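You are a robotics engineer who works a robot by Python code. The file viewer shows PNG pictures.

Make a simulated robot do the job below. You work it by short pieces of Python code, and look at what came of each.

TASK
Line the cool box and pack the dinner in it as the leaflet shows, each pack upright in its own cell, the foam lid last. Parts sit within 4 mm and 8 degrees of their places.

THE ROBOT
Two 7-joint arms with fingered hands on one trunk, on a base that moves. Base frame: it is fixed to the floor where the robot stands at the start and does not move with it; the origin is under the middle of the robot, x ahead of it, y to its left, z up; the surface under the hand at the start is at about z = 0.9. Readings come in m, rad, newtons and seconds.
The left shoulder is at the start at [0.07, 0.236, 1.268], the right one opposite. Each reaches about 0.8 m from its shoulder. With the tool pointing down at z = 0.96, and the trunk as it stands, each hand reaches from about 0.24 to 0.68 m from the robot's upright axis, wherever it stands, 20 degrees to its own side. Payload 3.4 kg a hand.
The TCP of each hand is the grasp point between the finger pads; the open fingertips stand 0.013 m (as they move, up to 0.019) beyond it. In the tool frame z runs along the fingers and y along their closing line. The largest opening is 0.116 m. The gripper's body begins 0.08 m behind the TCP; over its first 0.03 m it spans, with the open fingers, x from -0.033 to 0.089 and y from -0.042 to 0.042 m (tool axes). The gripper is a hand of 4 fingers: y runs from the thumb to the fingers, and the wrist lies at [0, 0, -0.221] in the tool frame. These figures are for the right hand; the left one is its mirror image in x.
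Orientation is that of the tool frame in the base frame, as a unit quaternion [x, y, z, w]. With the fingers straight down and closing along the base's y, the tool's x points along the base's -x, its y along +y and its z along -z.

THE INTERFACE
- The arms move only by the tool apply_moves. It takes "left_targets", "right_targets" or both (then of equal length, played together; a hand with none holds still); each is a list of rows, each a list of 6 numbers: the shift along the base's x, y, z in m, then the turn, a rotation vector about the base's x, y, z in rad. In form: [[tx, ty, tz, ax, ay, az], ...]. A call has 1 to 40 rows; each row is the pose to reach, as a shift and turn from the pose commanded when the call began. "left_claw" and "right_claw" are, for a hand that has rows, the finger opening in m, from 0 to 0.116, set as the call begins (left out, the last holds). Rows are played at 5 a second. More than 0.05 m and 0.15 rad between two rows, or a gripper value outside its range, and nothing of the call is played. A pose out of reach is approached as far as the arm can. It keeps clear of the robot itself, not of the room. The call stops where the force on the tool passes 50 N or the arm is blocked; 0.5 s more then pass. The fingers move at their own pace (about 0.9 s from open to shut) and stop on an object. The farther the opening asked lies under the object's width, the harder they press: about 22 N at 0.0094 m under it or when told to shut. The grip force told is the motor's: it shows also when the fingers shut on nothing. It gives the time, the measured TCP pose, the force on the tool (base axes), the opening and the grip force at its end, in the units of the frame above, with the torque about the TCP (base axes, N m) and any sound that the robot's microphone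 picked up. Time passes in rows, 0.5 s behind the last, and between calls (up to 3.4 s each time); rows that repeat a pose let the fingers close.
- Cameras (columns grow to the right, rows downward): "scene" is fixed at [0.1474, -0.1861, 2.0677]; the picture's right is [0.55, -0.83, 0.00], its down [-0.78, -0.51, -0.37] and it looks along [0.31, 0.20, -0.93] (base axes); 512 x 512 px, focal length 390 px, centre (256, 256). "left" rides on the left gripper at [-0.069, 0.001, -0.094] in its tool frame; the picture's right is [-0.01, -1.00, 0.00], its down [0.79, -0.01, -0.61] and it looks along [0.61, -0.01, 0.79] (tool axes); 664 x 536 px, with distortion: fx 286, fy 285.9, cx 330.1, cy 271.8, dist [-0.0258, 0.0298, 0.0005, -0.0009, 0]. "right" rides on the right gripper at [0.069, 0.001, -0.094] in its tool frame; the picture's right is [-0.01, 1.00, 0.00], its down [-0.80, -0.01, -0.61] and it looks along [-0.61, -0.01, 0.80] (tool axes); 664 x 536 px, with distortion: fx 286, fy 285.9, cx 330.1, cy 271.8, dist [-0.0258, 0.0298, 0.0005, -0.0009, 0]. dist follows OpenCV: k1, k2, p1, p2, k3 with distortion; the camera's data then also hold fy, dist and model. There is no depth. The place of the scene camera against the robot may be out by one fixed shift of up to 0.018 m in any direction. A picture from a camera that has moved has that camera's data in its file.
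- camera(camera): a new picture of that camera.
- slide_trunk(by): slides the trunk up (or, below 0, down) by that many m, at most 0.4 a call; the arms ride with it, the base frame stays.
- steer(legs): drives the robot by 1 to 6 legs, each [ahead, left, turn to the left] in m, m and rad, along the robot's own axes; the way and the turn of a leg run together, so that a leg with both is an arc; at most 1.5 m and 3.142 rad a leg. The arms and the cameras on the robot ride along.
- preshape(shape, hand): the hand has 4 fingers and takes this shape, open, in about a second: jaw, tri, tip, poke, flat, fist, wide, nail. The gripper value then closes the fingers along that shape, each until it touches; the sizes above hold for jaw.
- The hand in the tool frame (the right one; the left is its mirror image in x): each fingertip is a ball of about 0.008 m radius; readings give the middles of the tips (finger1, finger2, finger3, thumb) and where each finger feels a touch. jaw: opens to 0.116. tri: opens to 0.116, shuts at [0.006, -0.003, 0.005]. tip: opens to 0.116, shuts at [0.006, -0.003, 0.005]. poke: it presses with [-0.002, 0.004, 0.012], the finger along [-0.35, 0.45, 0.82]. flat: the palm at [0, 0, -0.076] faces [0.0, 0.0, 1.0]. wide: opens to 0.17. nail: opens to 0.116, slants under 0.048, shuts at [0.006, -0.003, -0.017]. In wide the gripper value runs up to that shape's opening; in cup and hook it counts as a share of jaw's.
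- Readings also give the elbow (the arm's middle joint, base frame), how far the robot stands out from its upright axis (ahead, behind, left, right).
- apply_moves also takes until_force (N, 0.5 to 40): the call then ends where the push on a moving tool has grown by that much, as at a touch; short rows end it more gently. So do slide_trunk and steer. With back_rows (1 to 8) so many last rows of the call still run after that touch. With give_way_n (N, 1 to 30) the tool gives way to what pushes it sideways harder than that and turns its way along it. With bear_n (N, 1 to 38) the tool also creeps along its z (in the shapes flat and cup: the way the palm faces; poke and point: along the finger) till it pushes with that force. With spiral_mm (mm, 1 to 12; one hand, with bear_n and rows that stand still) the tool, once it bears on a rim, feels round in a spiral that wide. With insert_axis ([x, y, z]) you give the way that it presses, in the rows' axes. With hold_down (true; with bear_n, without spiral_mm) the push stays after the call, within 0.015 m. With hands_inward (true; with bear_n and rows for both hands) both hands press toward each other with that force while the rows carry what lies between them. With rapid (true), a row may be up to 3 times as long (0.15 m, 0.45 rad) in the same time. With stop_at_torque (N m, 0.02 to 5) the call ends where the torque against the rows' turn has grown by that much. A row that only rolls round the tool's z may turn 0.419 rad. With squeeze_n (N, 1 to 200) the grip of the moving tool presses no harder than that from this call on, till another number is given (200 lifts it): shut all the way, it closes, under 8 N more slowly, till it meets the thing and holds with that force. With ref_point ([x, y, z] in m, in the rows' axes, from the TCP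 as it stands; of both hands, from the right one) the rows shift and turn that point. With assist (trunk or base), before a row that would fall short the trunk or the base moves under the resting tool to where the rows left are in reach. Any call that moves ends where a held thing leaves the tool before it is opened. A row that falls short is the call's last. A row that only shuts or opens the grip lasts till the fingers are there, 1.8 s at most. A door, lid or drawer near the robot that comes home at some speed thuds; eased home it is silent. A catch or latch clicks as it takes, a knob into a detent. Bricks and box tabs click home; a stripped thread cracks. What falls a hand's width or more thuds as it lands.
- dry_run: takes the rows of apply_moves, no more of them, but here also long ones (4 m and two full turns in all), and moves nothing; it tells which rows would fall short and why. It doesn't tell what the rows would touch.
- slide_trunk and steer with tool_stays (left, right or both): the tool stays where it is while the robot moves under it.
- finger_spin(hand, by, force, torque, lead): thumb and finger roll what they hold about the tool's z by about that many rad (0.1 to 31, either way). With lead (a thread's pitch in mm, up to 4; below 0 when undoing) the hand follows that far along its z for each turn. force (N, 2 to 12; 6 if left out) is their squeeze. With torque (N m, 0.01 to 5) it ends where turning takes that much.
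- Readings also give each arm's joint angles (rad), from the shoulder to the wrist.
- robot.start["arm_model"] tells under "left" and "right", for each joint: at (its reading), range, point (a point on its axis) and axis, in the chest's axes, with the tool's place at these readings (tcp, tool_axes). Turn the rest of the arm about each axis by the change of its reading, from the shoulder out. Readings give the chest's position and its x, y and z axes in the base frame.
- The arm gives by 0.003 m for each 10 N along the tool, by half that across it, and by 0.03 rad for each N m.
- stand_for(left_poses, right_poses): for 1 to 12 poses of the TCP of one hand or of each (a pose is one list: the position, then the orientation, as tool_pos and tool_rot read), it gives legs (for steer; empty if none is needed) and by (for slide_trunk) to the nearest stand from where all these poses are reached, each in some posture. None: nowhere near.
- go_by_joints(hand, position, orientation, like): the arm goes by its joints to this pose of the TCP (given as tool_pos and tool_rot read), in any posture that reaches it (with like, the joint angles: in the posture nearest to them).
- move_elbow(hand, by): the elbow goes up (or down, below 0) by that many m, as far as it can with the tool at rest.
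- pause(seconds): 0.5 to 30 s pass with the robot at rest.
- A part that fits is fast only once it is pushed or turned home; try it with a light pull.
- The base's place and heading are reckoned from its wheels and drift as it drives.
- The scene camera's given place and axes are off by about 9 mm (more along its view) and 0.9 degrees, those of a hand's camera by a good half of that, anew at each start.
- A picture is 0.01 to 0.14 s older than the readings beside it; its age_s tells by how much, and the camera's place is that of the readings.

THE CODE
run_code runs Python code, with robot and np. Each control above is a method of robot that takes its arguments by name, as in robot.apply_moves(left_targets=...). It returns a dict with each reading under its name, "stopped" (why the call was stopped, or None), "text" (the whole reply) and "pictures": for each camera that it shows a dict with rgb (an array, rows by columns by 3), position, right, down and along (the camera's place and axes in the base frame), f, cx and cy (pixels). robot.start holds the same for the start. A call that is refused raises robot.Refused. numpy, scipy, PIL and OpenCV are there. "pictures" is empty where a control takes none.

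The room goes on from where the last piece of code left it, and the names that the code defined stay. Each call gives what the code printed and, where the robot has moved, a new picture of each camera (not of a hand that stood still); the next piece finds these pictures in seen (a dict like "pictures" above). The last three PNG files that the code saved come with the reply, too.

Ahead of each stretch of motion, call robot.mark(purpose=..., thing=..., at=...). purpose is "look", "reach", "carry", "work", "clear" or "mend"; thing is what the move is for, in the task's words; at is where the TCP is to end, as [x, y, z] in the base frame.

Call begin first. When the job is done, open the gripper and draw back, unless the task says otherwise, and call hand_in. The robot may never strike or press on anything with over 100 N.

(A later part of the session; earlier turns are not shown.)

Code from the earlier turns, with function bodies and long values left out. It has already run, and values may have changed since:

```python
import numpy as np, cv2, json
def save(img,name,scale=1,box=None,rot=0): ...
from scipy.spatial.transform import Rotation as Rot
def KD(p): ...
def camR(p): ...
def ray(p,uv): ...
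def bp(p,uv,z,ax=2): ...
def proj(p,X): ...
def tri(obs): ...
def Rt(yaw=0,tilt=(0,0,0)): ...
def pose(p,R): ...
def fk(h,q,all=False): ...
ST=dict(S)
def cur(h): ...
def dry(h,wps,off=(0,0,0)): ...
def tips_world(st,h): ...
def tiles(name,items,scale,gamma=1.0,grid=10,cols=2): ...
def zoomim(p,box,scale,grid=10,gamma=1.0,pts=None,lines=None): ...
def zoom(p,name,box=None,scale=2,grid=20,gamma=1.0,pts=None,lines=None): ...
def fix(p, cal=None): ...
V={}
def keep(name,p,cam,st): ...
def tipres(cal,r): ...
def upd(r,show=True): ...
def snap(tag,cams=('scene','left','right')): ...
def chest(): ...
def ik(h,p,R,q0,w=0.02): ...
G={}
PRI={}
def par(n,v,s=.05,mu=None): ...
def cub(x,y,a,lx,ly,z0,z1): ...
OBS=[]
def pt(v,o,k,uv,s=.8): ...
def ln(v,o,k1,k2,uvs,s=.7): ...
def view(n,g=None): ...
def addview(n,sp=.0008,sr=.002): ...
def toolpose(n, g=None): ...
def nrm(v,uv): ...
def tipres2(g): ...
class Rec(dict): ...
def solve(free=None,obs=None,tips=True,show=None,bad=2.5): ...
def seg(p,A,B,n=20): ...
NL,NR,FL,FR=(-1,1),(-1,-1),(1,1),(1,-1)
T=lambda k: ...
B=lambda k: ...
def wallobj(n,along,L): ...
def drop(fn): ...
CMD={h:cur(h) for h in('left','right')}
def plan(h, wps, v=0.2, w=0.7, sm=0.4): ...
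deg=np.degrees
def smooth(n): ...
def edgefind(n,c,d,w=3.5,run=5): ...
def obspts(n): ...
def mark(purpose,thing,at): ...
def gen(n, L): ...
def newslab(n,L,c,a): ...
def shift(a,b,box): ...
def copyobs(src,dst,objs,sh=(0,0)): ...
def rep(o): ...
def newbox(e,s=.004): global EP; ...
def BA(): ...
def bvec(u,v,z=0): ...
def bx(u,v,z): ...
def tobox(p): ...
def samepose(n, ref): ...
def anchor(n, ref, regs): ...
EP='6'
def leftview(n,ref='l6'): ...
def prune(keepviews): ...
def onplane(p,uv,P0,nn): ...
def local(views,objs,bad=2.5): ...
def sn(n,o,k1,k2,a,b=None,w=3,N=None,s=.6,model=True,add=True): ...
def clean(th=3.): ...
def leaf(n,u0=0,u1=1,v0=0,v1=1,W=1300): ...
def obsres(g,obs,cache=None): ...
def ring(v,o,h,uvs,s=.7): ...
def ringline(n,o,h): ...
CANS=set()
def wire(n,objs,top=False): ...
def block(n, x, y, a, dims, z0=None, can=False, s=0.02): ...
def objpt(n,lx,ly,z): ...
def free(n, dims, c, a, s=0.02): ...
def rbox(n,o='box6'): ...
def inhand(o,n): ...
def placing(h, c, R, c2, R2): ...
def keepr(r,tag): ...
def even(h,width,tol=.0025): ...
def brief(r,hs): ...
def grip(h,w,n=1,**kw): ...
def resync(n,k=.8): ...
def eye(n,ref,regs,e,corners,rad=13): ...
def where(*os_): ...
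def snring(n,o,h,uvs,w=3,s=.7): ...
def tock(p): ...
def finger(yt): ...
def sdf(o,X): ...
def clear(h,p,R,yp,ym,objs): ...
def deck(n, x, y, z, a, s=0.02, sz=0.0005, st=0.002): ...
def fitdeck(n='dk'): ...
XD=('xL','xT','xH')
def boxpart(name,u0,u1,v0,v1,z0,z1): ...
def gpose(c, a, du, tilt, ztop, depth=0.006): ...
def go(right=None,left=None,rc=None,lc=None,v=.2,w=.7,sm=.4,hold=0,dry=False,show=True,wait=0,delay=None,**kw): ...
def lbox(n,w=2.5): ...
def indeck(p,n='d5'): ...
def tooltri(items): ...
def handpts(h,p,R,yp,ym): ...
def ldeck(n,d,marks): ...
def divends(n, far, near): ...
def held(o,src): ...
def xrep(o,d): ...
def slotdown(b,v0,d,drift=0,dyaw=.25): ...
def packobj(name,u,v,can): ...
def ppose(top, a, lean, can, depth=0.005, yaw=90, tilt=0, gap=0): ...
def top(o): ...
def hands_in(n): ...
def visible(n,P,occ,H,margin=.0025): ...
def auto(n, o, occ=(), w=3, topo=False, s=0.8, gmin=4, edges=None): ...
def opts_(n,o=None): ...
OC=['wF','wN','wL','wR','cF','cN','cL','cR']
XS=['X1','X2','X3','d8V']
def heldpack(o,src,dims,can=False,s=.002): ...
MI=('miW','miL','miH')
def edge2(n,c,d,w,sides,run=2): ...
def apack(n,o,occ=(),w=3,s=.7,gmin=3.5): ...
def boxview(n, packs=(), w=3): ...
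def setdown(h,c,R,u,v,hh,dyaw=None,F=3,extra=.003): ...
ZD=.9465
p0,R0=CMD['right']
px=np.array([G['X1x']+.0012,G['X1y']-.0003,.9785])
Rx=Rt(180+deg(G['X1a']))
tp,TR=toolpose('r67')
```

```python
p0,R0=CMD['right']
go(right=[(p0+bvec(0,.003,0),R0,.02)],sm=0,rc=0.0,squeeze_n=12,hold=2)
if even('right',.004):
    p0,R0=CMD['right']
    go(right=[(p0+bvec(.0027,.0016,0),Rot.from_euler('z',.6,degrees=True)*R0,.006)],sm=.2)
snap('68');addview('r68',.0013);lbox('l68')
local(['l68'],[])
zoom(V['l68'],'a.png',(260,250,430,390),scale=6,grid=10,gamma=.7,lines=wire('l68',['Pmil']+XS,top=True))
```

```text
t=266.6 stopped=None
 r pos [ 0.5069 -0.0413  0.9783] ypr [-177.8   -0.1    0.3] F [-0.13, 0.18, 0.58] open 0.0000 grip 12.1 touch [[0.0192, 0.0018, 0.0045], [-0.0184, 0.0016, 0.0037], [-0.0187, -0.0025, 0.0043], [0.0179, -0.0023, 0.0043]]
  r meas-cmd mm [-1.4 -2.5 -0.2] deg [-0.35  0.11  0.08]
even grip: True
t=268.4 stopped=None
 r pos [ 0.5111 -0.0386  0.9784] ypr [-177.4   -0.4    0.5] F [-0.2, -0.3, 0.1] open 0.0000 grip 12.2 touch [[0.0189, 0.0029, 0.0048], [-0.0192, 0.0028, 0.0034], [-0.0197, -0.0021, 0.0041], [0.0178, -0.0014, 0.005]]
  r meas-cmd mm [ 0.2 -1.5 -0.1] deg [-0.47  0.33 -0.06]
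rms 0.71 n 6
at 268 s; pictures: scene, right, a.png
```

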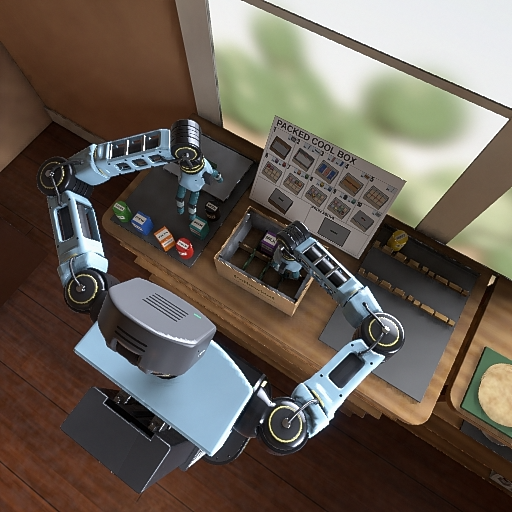

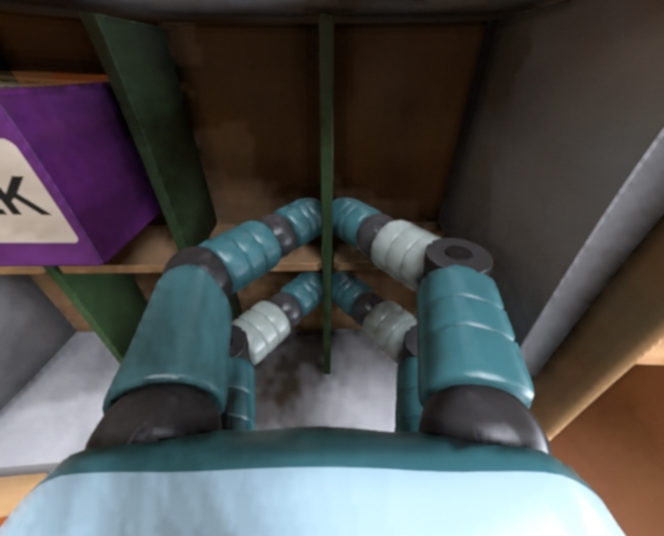

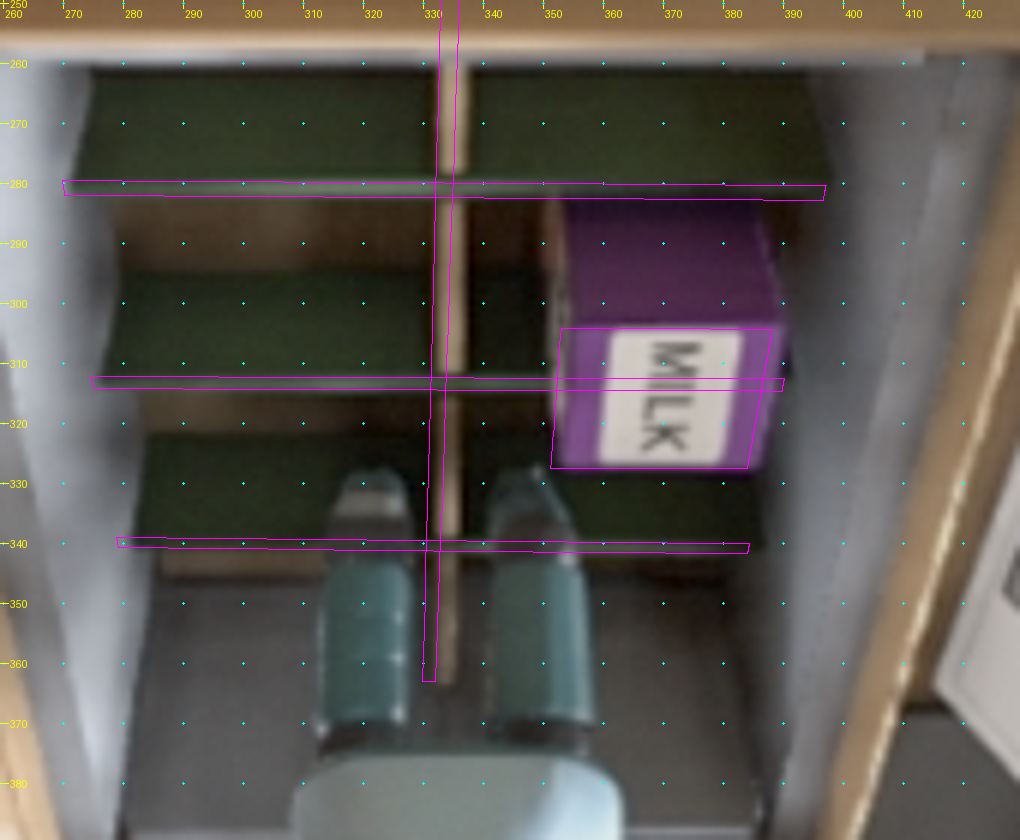

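```python
def clone(new,old,dims,dx=0,dy=0,s=.002):
    block(new,G[old+'x']+dx,G[old+'y']+dy,G.get(old+'a',0),dims,z0=G[old+'z'],can=old in CANS,s=s);PRI[new+'z']=(G[old+'z'],.0002)
d=bvec(.0025,.0012,0)
for i in(1,2,3): G[f'X{i}z']=.9465;clone(f'Y{i}',f'X{i}',XD,*(d*[(1.3,1,.7)[i-1],1,0])[:2])
deck('d9',G['d8x']+d[0],G['d8y']+d[1],.9428,BA(),s=.0012,sz=.0002,st=.001)
clone('Qmil','Pmil',MI,*d[:2])
XS=['Y1','Y2','Y3','d9V']
for w in(2.5,2,1.5):
    for n in('l68','r68'):
        boxview(n,['Qmil'],w);apack(n,'Qmil',XS,w=w)
    lbox('l68')
    local(['l68','r68'],['Y1','Y2','Y3','d9','Qmil'])
where('d9','Y1','Y2','Y3','Qmil')
zoom(V['l68'],'a.png',(260,250,430,390),scale=6,grid=0,gamma=.7,lines=wire('l68',['Qmil']+XS,top=True))
zoom(V['r68'],'b.png',scale=1.8,grid=0,gamma=.55,lines=wire('r68',['Qmil','box30']+XS,top=True),pts=opts_('r68'))
```

```text
rms 0.98 n 34
  bad ('r68', 'Qmil', (1, -1, 0), (1, 1, 0)) [2.7 2.5]
Y1x=0.5106(0.3) Y1y=-0.0409(0.6) Y1a=0.0469(15.5) Y1z=0.9465(0.2) Y2x=0.5075(2.0) Y2y=0.0177(0.5) Y2a=0.0569(10.2) Y2z=0.9465(0.2) Y3x=0.5049(2.0) Y3y=0.0754(0.5) Y3a=0.0250(11.5) Y3z=0.9465(0.2) d9x=0.5077(0.4) d9y=0.0180(1.2) d9z=0.9428(0.2) d9a=0.0522(5.3) d9p=0.0000(1.0) d9r=-0.0000(1.0) Qmilx=0.5507(0.3) Qmily=0.0463(0.4) Qmila=0.0444(4.7) Qmilz=0.9465(0.2)
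rms 0.72 n 34
Y1x=0.5108(0.3) Y1y=-0.0410(0.6) Y1a=0.0483(15.4) Y1z=0.9465(0.2) Y2x=0.5075(2.0) Y2y=0.0176(0.5) Y2a=0.0554(10.2) Y2z=0.9465(0.2) Y3x=0.5049(2.0) Y3y=0.0751(0.5) Y3a=0.0304(11.6) Y3z=0.9465(0.2) d9x=0.5079(0.4) d9y=0.0180(1.2) d9z=0.9428(0.2) d9a=0.0522(5.3) d9p=0.0000(1.0) d9r=0.0000(1.0) Qmilx=0.5508(0.3) Qmily=0.0462(0.5) Qmila=0.0425(4.9) Qmilz=0.9466(0.2)
rms 0.66 n 34
Y1x=0.5108(0.3) Y1y=-0.0410(0.4) Y1a=0.0478(7.4) Y1z=0.9465(0.2) Y2x=0.5075(2.0) Y2y=0.0173(0.5) Y2a=0.0639(9.9) Y2z=0.9465(0.2) Y3x=0.5049(2.0) Y3y=0.0752(0.5) Y3a=0.0490(12.1) Y3z=0.9466(0.2) d9x=0.5079(0.4) d9y=0.0180(1.2) d9z=0.9428(0.2) d9a=0.0518(5.3) d9p=0.0000(1.0) d9r=-0.0000(1.0) Qmilx=0.5508(0.3) Qmily=0.0458(0.5) Qmila=0.0430(4.9) Qmilz=0.9465(0.2)
d9 [ 0.8 -0.1] yaw 0.18
Y1 [  0.9 -59.2] yaw -0.05
Y2 [ 0.4 -0.9] yaw 0.88
Y3 [ 0.6 57.1] yaw 0.02
Qmil [45.  25.6] yaw -0.32
at 268 s; pictures: a.png, b.png
```

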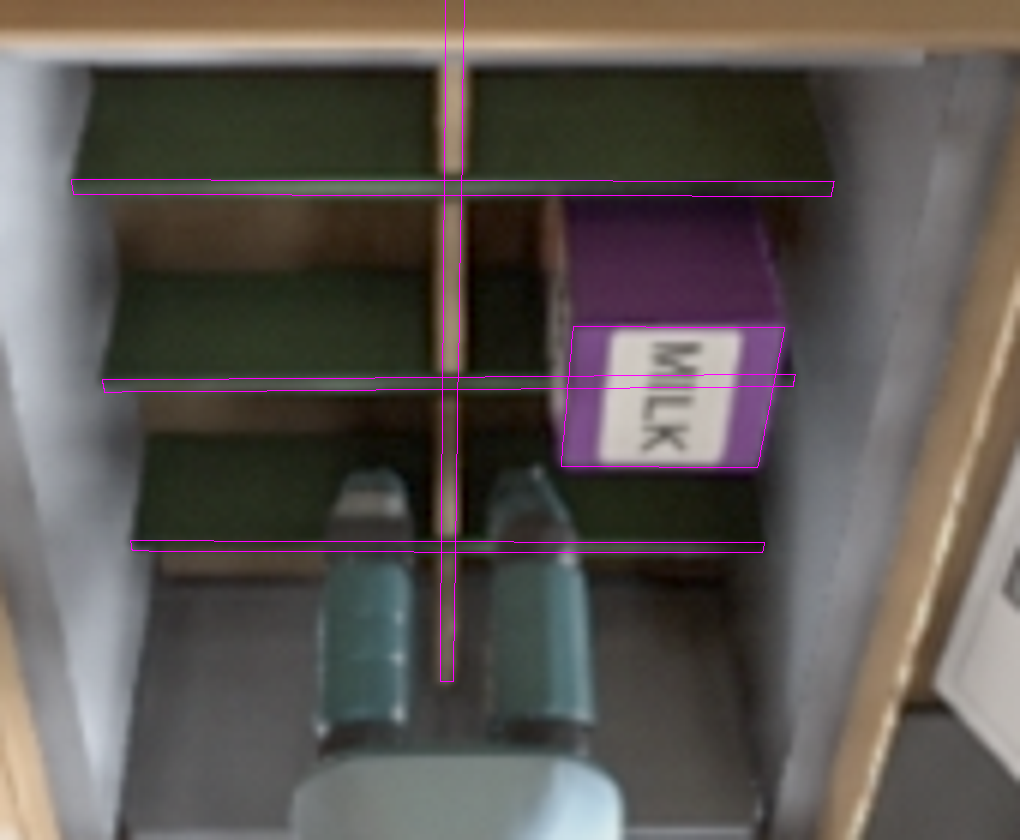

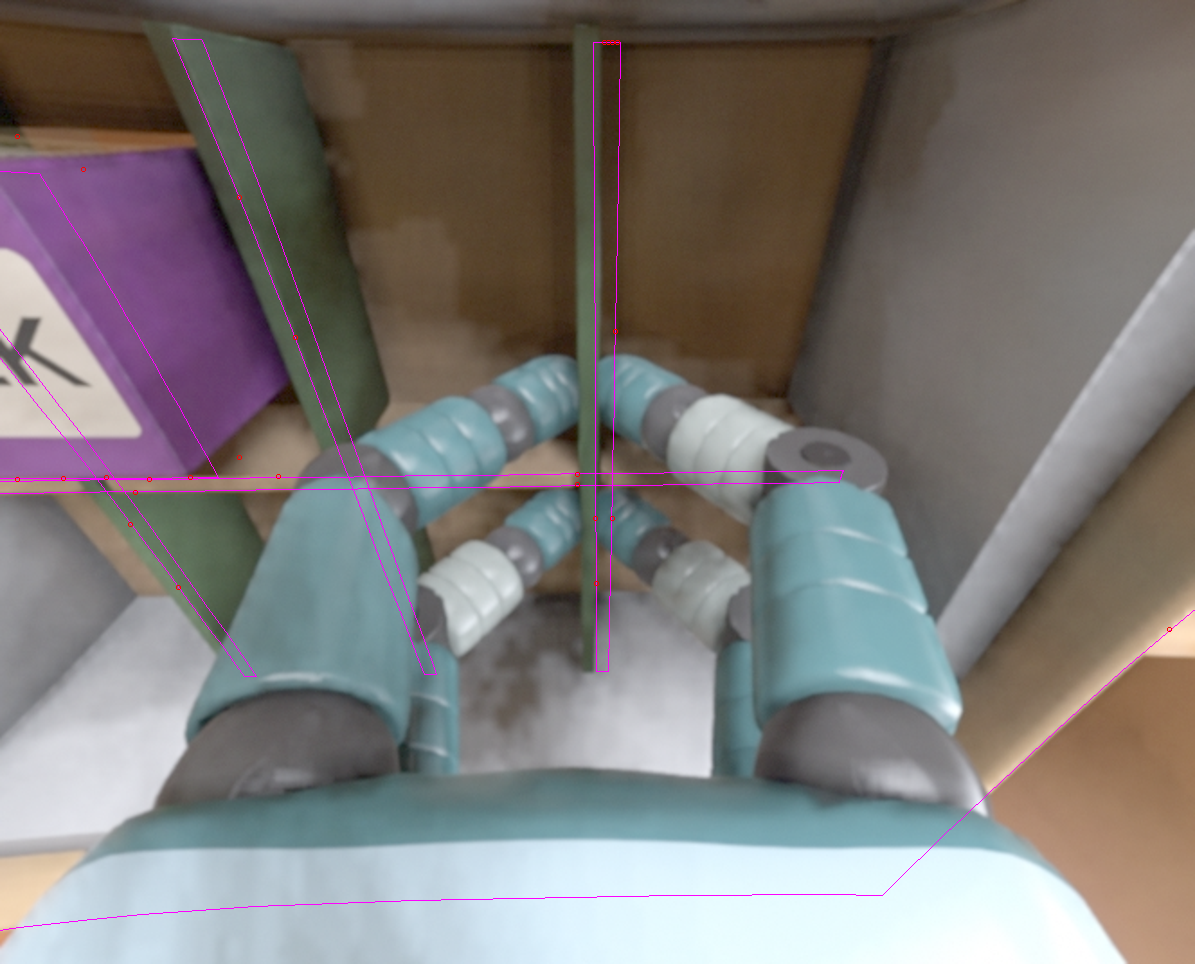

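```python
OBS[:]=[o for o in OBS if o[0]!='r68']
for i in range(6): G[f'r68_{i}']=0
tiles('a.png',[(V['r68'],(60,0,160,80)),(V['r68'],(290,0,390,80)),(V['r68'],(0,60,130,290)),(V['r68'],(290,330,390,400)),(V['r68'],(534,330,664,450)),(V['r68'],(0,440,100,536))],4,grid=10,gamma=.5,cols=3)
zoom(V['r68'],'b.png',scale=1.8,grid=0,gamma=.55,lines=wire('r68',['Qmil','box30']+XS,top=True))
```

```text
at 268 s; pictures: a.png, b.png
```

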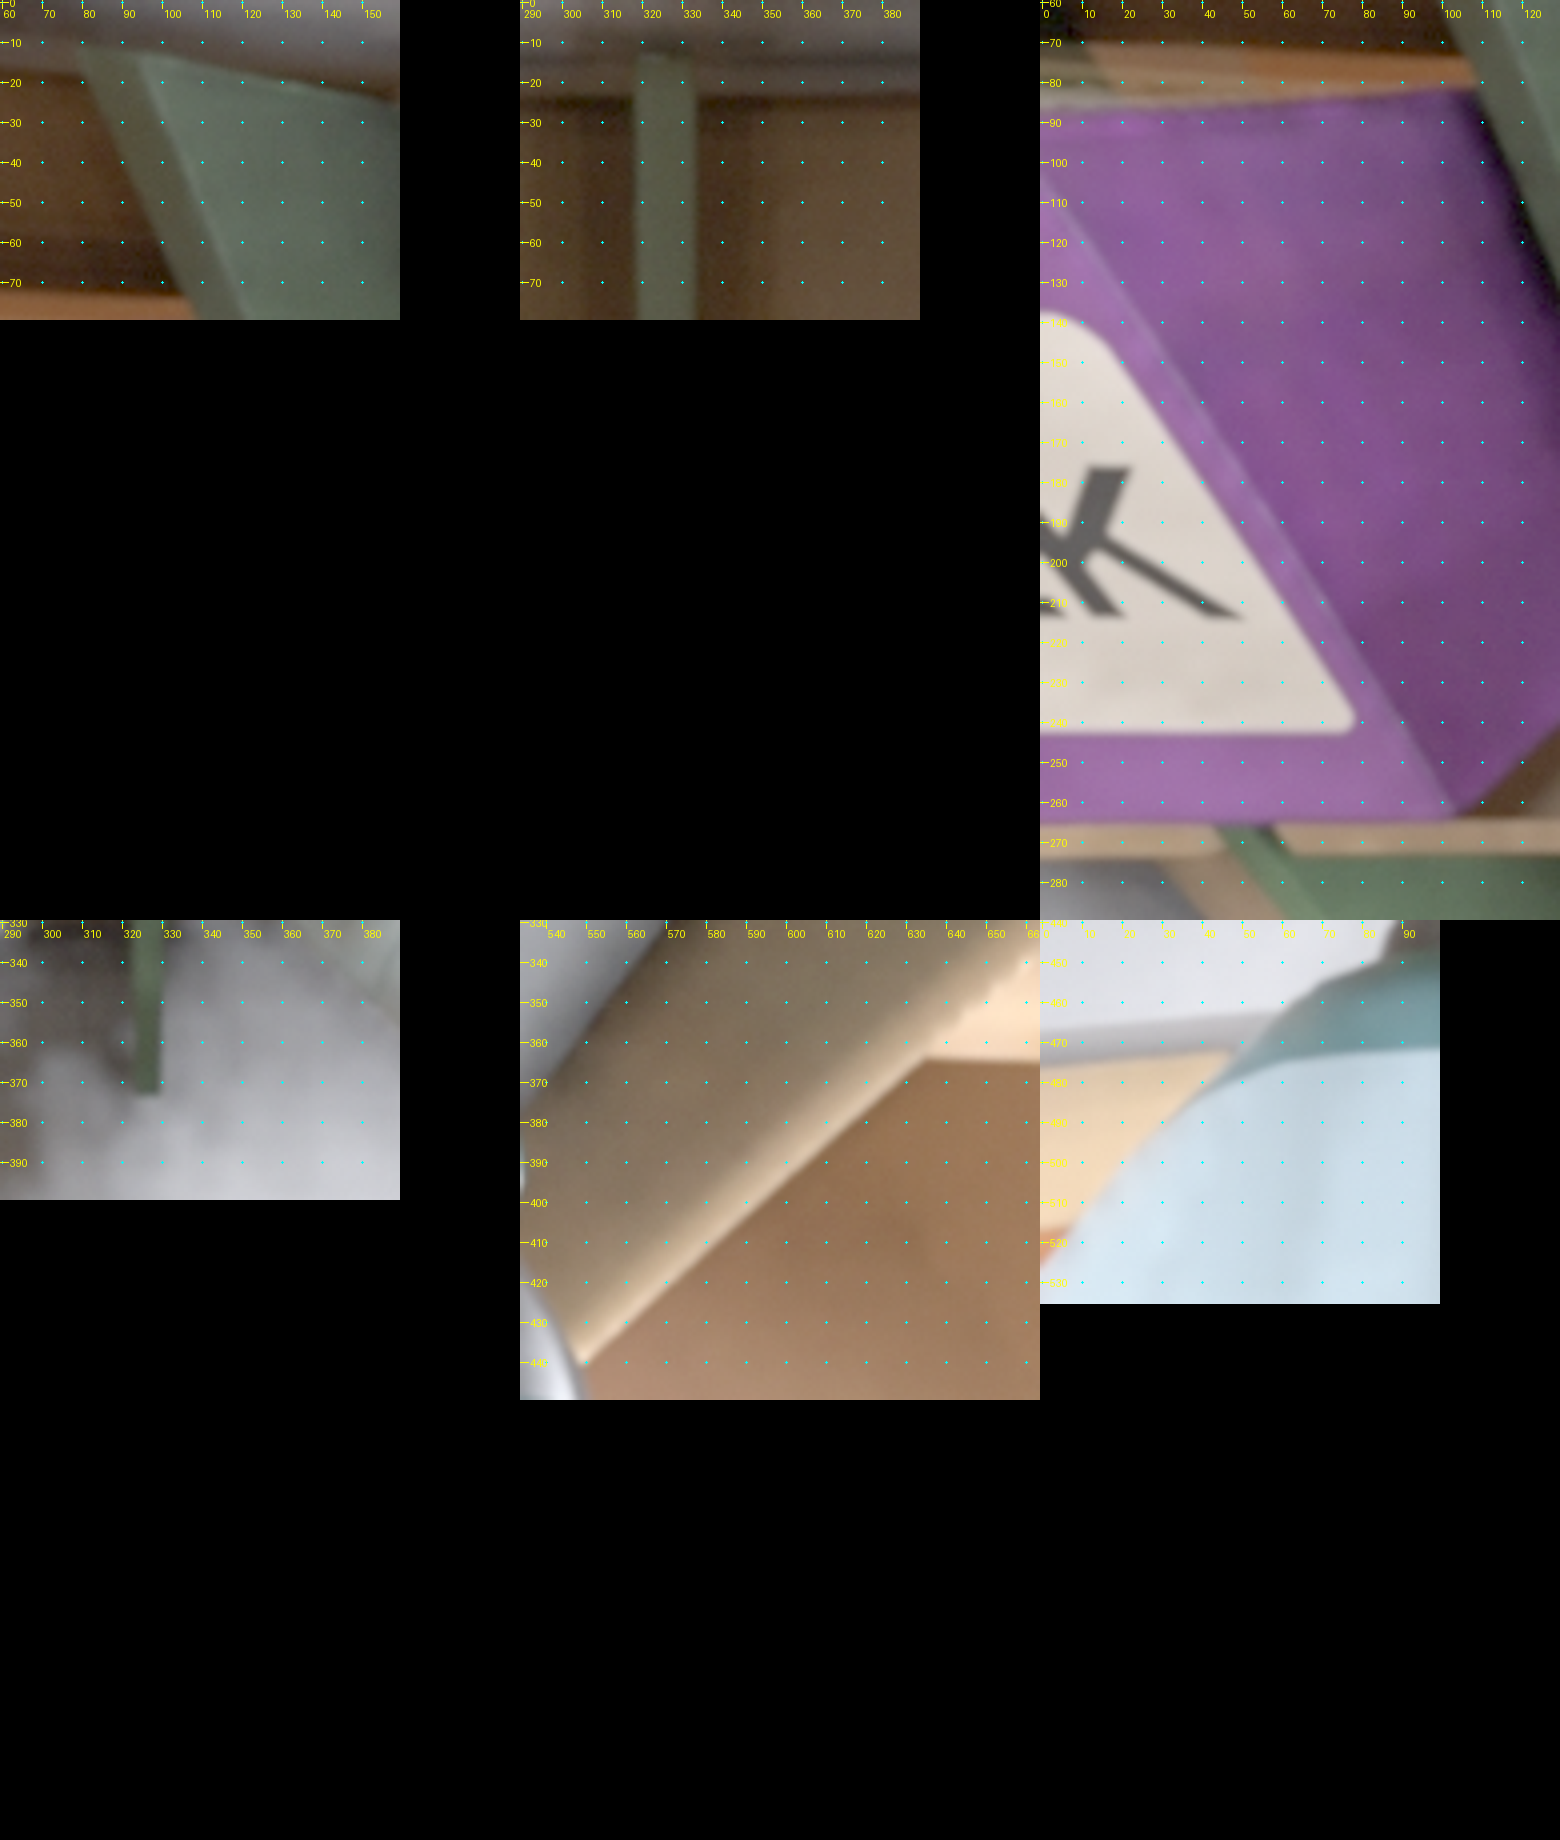

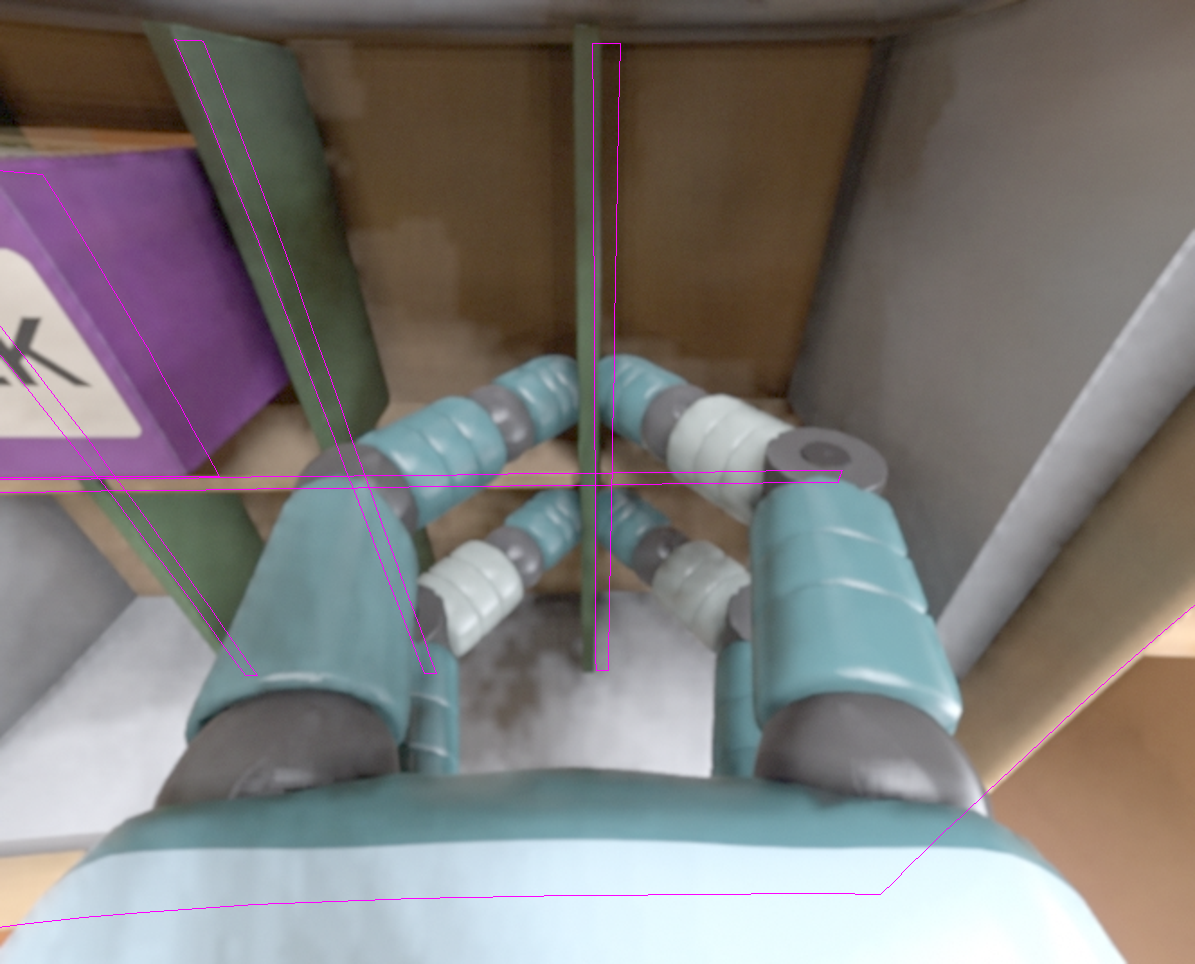

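```python
n='r68'
pt(n,'Y1',T(FL),(318.3,13.5));pt(n,'Y1',T(FR),(333.3,13.5));pt(n,'Y1',T(NL),(323.3,373));pt(n,'Y1',T(NR),(329.7,373));pt(n,'Y2',T(FL),(79,10.5),1.2);pt(n,'Y2',T(FR),(93.5,14),1.2)
ln(n,'Y2',T(FL),T(NL),[(108,78)]);ln(n,'Y2',T(FR),T(NR),[(121,78)]);ln(n,'Y3',T(FL),T(NL),[(43,266),(67,288)]);ln(n,'Y3',T(FR),T(NR),[(55,270),(73,288)])
pt(n,'Qmil',T(NR),(103.5,263.5),1);ln(n,'Qmil',T(NR),T(FR),[(2,105),(50,178)],1.);ln(n,'Qmil',T(NR),T(NL),[(10,265.3),(80,264.7)]);ln(n,'Qmil',T(FR),B(FR),[(10,87),(95,82.5)],1.2);ln(n,'Qmil',T(NR),B(NR),[(128,242)])
ln(n,'d9V',T(NL),T(NR),[(5,274),(120,273)]);ln(n,'box'+EP,T(FR),T(NR),[(550,440.5),(590,403),(634,364.3)]);ln(n,'box'+EP,T(NL),T(NR),[(3,516.5)])
for o in('Y1','Y2','Y3','Qmil'): PRI[o+'z']=(.9470,.0015)
PRI['d9z']=(.9435,.001)
local(['l68','r68'],['Y1','Y2','Y3','d9','Qmil'])
where('d9','Y1','Y2','Y3','Qmil');print([round(G[f'r68_{i}']*1000,1) for i in range(6)],[round(G[f'l68_{i}']*1000,1) for i in range(6)])
zoom(V['r68'],'b.png',scale=1.8,grid=0,gamma=.55,lines=wire('r68',['Qmil','box30']+XS,top=True))
```

```text
rms 0.87 n 34
  bad ('r68', 'Y3', (1, 1, 1), (-1, 1, 1)) [ 0.9 -3.5]
Y1x=0.5111(0.4) Y1y=-0.0388(0.5) Y1a=0.0372(3.0) Y1z=0.9471(0.4) Y2x=0.5074(0.4) Y2y=0.0185(0.7) Y2a=0.0610(14.2) Y2z=0.9472(0.9) Y3x=0.5049(2.0) Y3y=0.0759(0.5) Y3a=0.0678(12.7) Y3z=0.9472(0.4) d9x=0.5077(0.4) d9y=0.0180(1.2) d9z=0.9439(0.7) d9a=0.0528(6.6) d9p=0.0000(1.0) d9r=-0.0000(1.0) Qmilx=0.5506(0.3) Qmily=0.0477(0.5) Qmila=0.0374(6.8) Qmilz=0.9473(0.4)
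d9 [ 0.6 -0.1] yaw 0.24
Y1 [  1.2 -57. ] yaw -0.65
Y2 [0.3 0.4] yaw 0.71
Y3 [ 0.6 57.8] yaw 1.1
Qmil [44.9 27.4] yaw -0.64
[np.float64(-1.3), np.float64(-1.5), np.float64(-1.2), np.float64(0.9), np.float64(0.1), np.float64(-0.1)] [np.float64(-0.6), np.float64(0.6), np.float64(0.4), np.float64(0.3), np.float64(-0.1), np.float64(0.1)]
at 268 s; pictures: b.png
```

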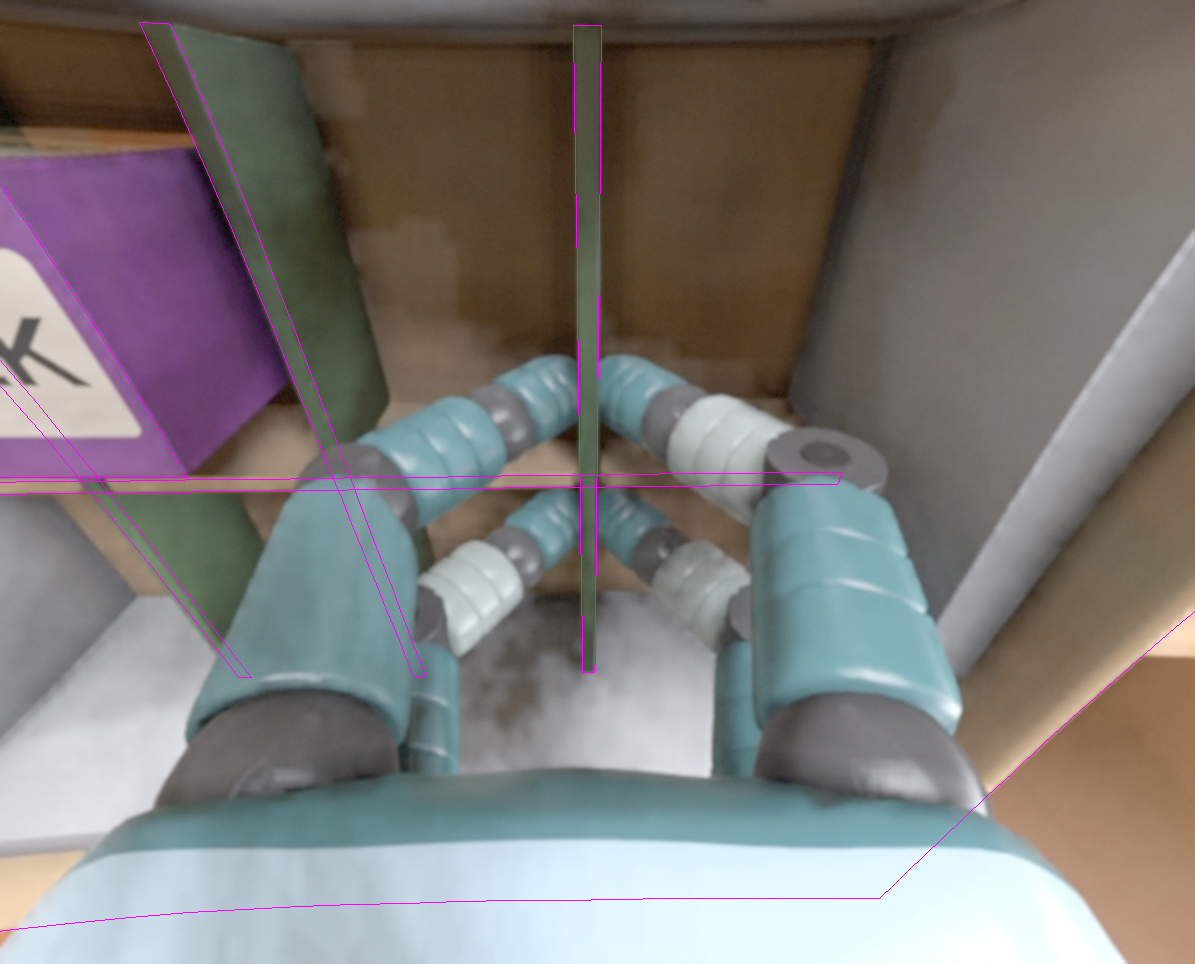

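```python
ZD=.947
boxpart('ld',-.0013,.0025,-.116,.116,ZD,.982)
for i,v in enumerate((-.057,.0004,.058)): boxpart(f'x{i}',-.079,.080,v-.002,v+.002,ZD,.982)
LD=['ld','x0','x1','x2']
pg,Rg,y=ppose(top('tom'),BA(),13,True,depth=.0055);print(pg,clear('left',pg,Rg,.03,.03,['tom','che','noo']))
packobj('me',.0425,.0875,True);pb,Rb_,y=ppose(bx(.0425,.0875,ZD+.062),BA(),13,True,depth=.0055,gap=.002);print(2*y-.016,clear('left',pb,Rb_,y,y,OC+LD+['Qmil','me']))
p0,R0=CMD['right'];per=np.array([.52,-.23,1.18]);Rer=Rt(90+deg(BA()))
WR=[(p0+[0,0,.03],R0,.1),(p0+[0,-.005,.11],R0),(per,Rer)]
WL=[(pg+[.0,0,.10],Rg),(pg+[0,0,.04],Rg,.1)]
go(right=WR,left=WL,dry=True)
mark('clear','cardboard deck',p0+[0,0,.1])
grip('right',.014,squeeze_n=200)
assert ST['right_opening']>.011
mark('reach','tomato',pg)
go(right=WR,left=WL,lc=.044,squeeze_n=200)
snap('69');addview('r69',.0013);addview('l69',.0013)
zoom(V['l69'],'a.png',scale=1.7,grid=0,gamma=.7,lines=wire('l69',['tom','che','noo','box30']))
zoom(V['r69'],'b.png',(210,200,450,420),scale=4.5,grid=10,gamma=.7,lines=wire('r69',['box30','Qmil']+XS,top=True))
```

```text
[0.4004 0.2716 0.9648] {'tom': 4.0, 'che': 22.3, 'noo': 26.0}
0.03798359606993239 {'wF': -0.2, 'wN': 60.4, 'wL': 2.4, 'wR': 169.2, 'cF': 9.5, 'cN': 72.5, 'cL': 15.1, 'cR': 177.0, 'ld': 8.6, 'x0': 116.0, 'x1': 58.9, 'x2': 4.7, 'Qmil': 12.9, 'me': 1.5}
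17 ['left hand would fall short: row 5, 6, 7, 8, 9, 10, 11, 12, 13, 14, 15, 16, 17 (row 5: joint 4 at its end (1 is at the shoulder); short by 0.007 m and 0.017 rad; the last pose is in reach with the trunk moved by 0.05 m; with assist the robot looks for a place from which the rows are in reach)']
t=269.4 stopped=None
 r pos [ 0.5116 -0.0381  0.978 ] ypr [-177.4   -0.4    0.5] F [-0.23, -0.4, 0.84] open 0.0136 grip 0.1 touch None
t=271.8 stopped=None
 r pos [ 0.5104 -0.0515  1.0887] ypr [178.6   0.    0.5] F [-1.0, 0.1, 0.4] open 0.0139 grip 0.0 touch None
 l pos [0.4103 0.2689 1.0692] ypr [ 92.8   0.2 -11.6] F [0.7, 1.0, 0.5] open 0.0440 grip 0.1 touch None
  > left hand out of reach, approached as far as the arm can: row 5 (row 5: joint 4 at its end (1 is at the shoulder); short by 0.006 m and 0.017 rad)
  r meas-cmd mm [ -9.6 178.5 -91.3] deg [-0.37  0.35 85.84]
  l meas-cmd mm [ 9.9 -2.7 64.4] deg [-0.27  1.38 -0.04]
at 272 s; pictures: scene, right, left, a.png, b.png
```

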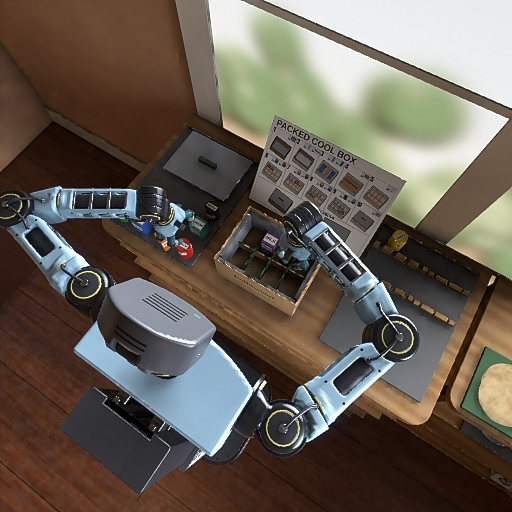

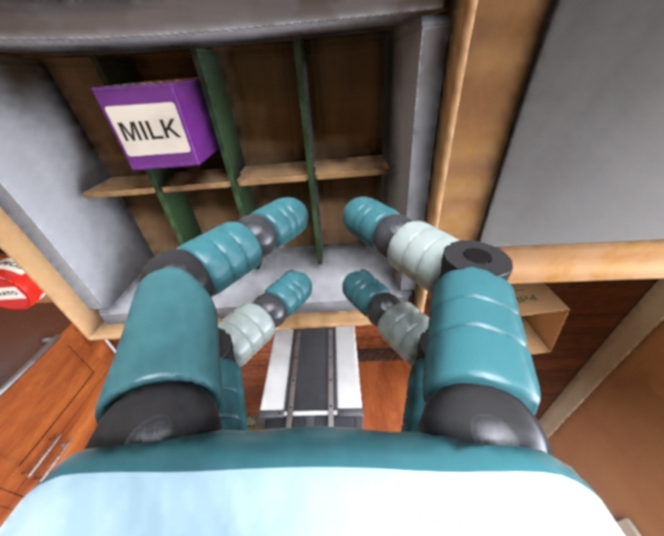

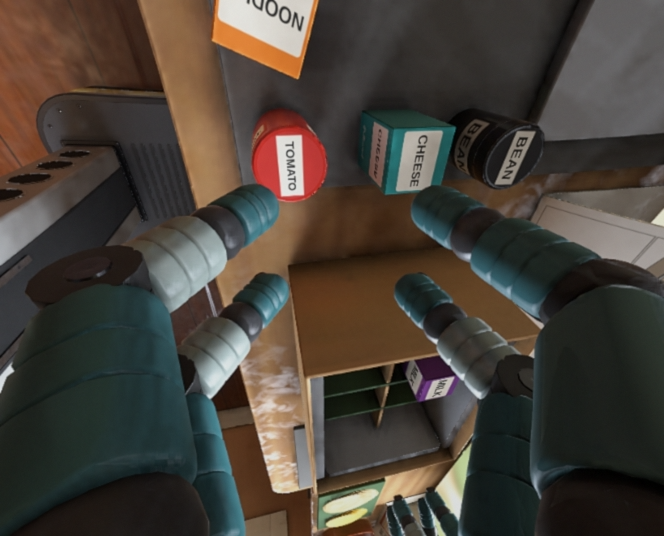

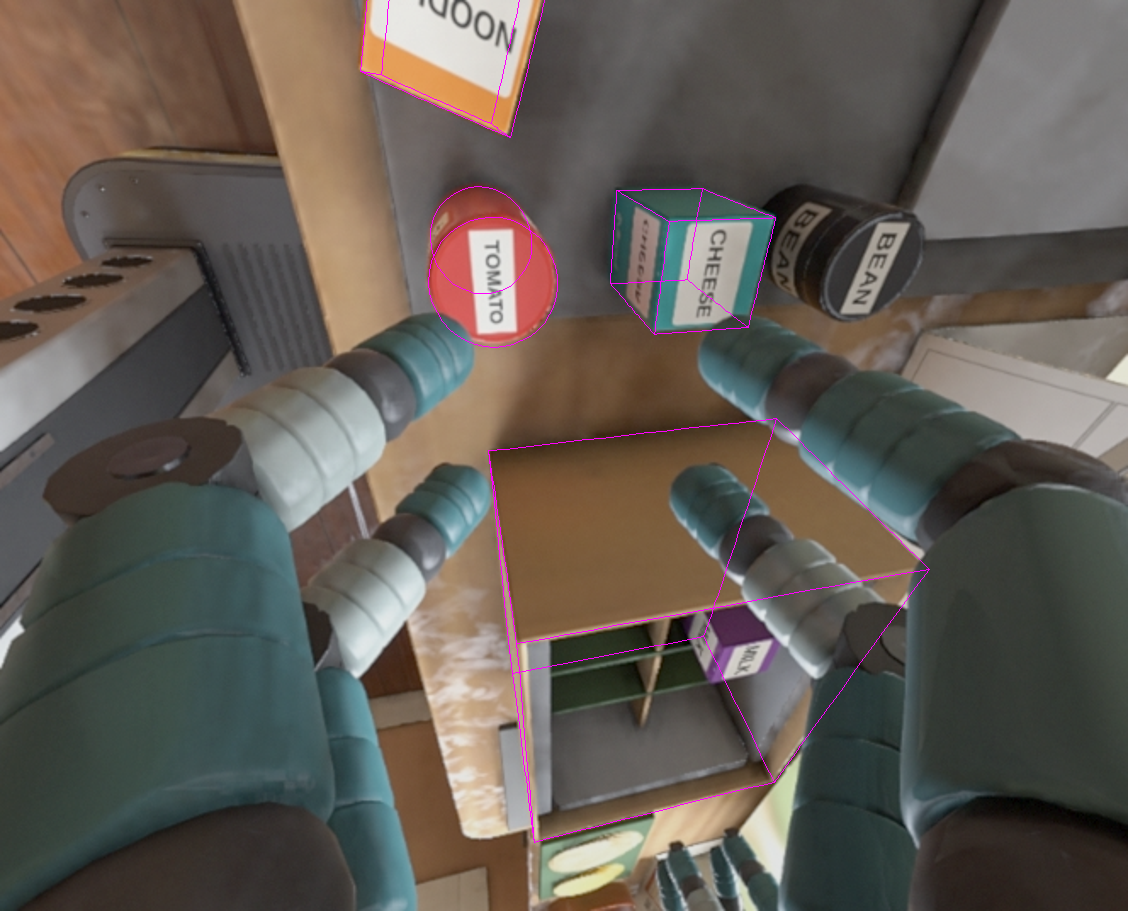

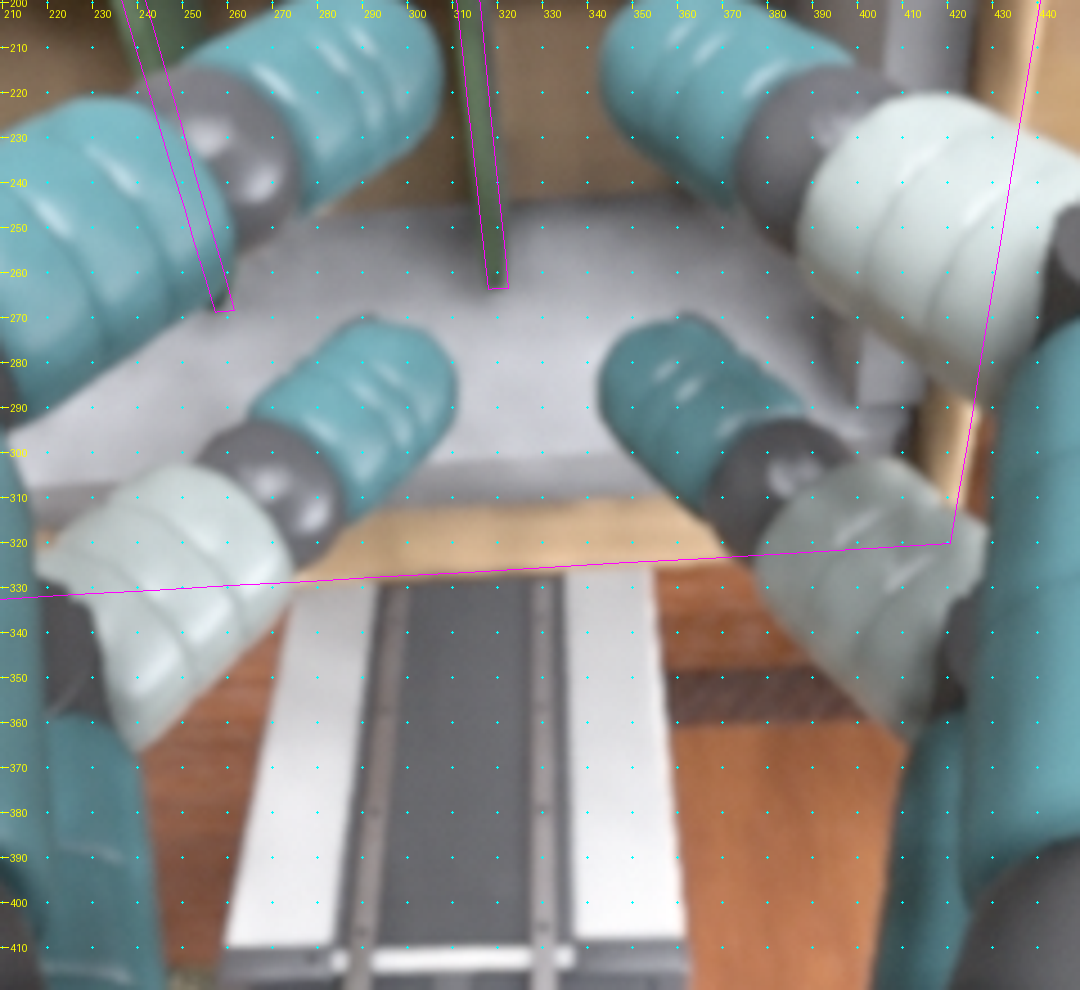

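```python
_go=go
def go(right=None,left=None,dry=False,**kw):
    # never play rows that fall short
    pk={k:kw[k] for k in('v','w','sm') if k in kw}
    rows={h:plan(h,x,**pk) for h,x in(('right',right),('left',left)) if x is not None};n=max(len(r) for r in rows.values())
    t=robot.dry_run(**{h+'_targets':rows[h]+[rows[h][-1]]*(n-len(rows[h])) for h in rows})['text']
    ok='every row is in reach' in t
    if dry or not ok: print(n,[l for l in t.split('\n') if 'fingertips' not in l])
    if dry: return ok
    assert ok,'not played'
    return _go(right=right,left=left,**kw)
for n in('r69','l69'):
    for w in(3,2):
        boxview(n,['Qmil'],w) if n[0]=='r' else auto(n,'box'+EP,w=w,topo=True)
        if n[0]=='l':
            for o in('tom','che','noo','bea'): apack(n,o,[x for x in('tom','che','noo','bea') if x!=o],w=w)
        else: apack(n,'Qmil',XS+OC,w=w)
        local([n],[])
    tp,TR=toolpose(n);h=V[n]['cam'];print(h,tp,cur(h)[0]);CMD[h]=((tp+cur(h)[0])/2,cur(h)[1])
local(['l68','r68','r69'],['Y1','Y2','Y3','d9','Qmil']);where('d9','Y1','Y2','Y3','Qmil')
LP=('tom','che','noo','bea')
print([k for k in G if k[:2] in('to','be','no','sa','ca') and len(k)<=4 and '_' not in k])
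solve(free=lambda k:k[:-1] in LP or k.startswith('l69_'),obs=[o for o in OBS if o[0]=='l69' or o[1] in LP],tips=False)
for psi in(-60,-45,-30,30,45,60):
    p,R,y=ppose(top('tom'),np.radians(psi),13,True,depth=.0055)
    print(psi,round(np.linalg.norm(p-R.apply([0,0,.221])-[.133,.238,1.272]),3),clear('left',p,R,.03,.03,['tom','che','noo']));go(left=[(p+[0,0,.04],R),(p,R),(p+[.002,0,.03],R),(p+[.04,-.01,.12],R)],dry=True)
zoom(V['r69'],'b.png',(0,0,520,360),scale=2.3,grid=0,gamma=.55,lines=wire('r69',['Qmil','box30']+XS,top=True))
```

```text
rms 1.17 n 6

rms 0.93 n 6

right [ 0.5101 -0.0498  1.0875] [ 0.5104 -0.0515  1.0887]
rms 1.63 n 6
  bad ('l69', 'box30', (-1, 1, 1), (1, 1, 1)) [2.4 2.3 2.1]
  bad ('l69', 'che', (-1, 1, 0), (1, 1, 0)) [ 3.6  1.3  1.7  1.3 -0.3 -0.2]

rms 1.4 n 6

left [0.4109 0.2695 1.0688] [0.4103 0.2689 1.0692]
rms 0.82 n 40
  bad ('r68', 'Y3', (1, 1, 1), (-1, 1, 1)) [ 0.8 -3.7]
Y1x=0.5112(0.3) Y1y=-0.0380(0.2) Y1a=0.0368(2.5) Y1z=0.9474(0.4) Y2x=0.5074(0.3) Y2y=0.0194(0.3) Y2a=0.0567(6.8) Y2z=0.9478(0.6) Y3x=0.5049(2.0) Y3y=0.0764(0.4) Y3a=0.0672(11.8) Y3z=0.9476(0.3) d9x=0.5079(0.3) d9y=0.0180(1.2) d9z=0.9442(0.6) d9a=0.0525(3.5) d9p=0.0000(1.0) d9r=0.0000(1.0) Qmilx=0.5505(0.2) Qmily=0.0483(0.3) Qmila=0.0482(4.1) Qmilz=0.9476(0.3)
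d9 [ 0.8 -0.1] yaw 0.23
Y1 [  1.4 -56.3] yaw -0.68
Y2 [0.4 1.2] yaw 0.46
Y3 [ 0.6 58.4] yaw 1.06
Qmil [44.9 28.1] yaw -0.02
['noW', 'noL', 'noH', 'toD', 'toH', 'saD', 'saH', 'beD', 'beH', 'noox', 'nooy', 'nooa', 'tomx', 'tomy', 'salx', 'saly', 'beax', 'beay']
rms 1.11 n 16
chex=0.4849(0.1) chey=0.2750(0.1) chea=0.0454(3.4) noox=0.3930(0.2) nooy=0.3435(0.1) nooa=-0.3071(4.7) tomx=0.4014(0.1) tomy=0.2717(0.1) beax=0.5592(0.1) beay=0.2772(0.1)
-60 0.271 {'tom': 4.0, 'che': 23.6, 'noo': -8.1}
15 ['every row is in reach']
-45 0.26 {'tom': 4.0, 'che': 19.6, 'noo': -2.3}
13 ['every row is in reach']
-30 0.25 {'tom': 4.0, 'che': 17.9, 'noo': 7.4}
11 ['left hand would fall short: row 3 (row 3: joint 4 at its end (1 is at the shoulder); short by 0.016 m and 0.122 rad; another posture of the arm reaches the last pose; with assist the robot looks for a place from which the rows are in reach)']
30 0.243 {'tom': 4.0, 'che': 17.9, 'noo': 10.0}
10 ['left hand would fall short: row 2, 3, 4 (row 2: joint 4 at its end (1 is at the shoulder); short by 0.007 m and 0.052 rad; another posture of the arm reaches the last pose; with assist the robot looks for a place from which the rows are in reach)']
45 0.25 {'tom': 4.0, 'che': 18.7, 'noo': 2.7}
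12 ['left hand would fall short: row 3, 4 (row 3: joint 4 at its end (1 is at the shoulder); short by 0.013 m and 0.14 rad; another posture of the arm reaches the last pose; with assist the robot looks for a place from which the rows are in reach)']
60 0.26 {'tom': 4.0, 'che': 22.0, 'noo': 2.5}
14 ['left hand would fall short: row 3 (row 3: joint 4 at its end (1 is at the shoulder); short by 0.005 m and 0.07 rad; another posture of the arm reaches the last pose; with assist the robot looks for a place from which the rows are in reach)']
at 272 s; pictures: scene, b.png
```

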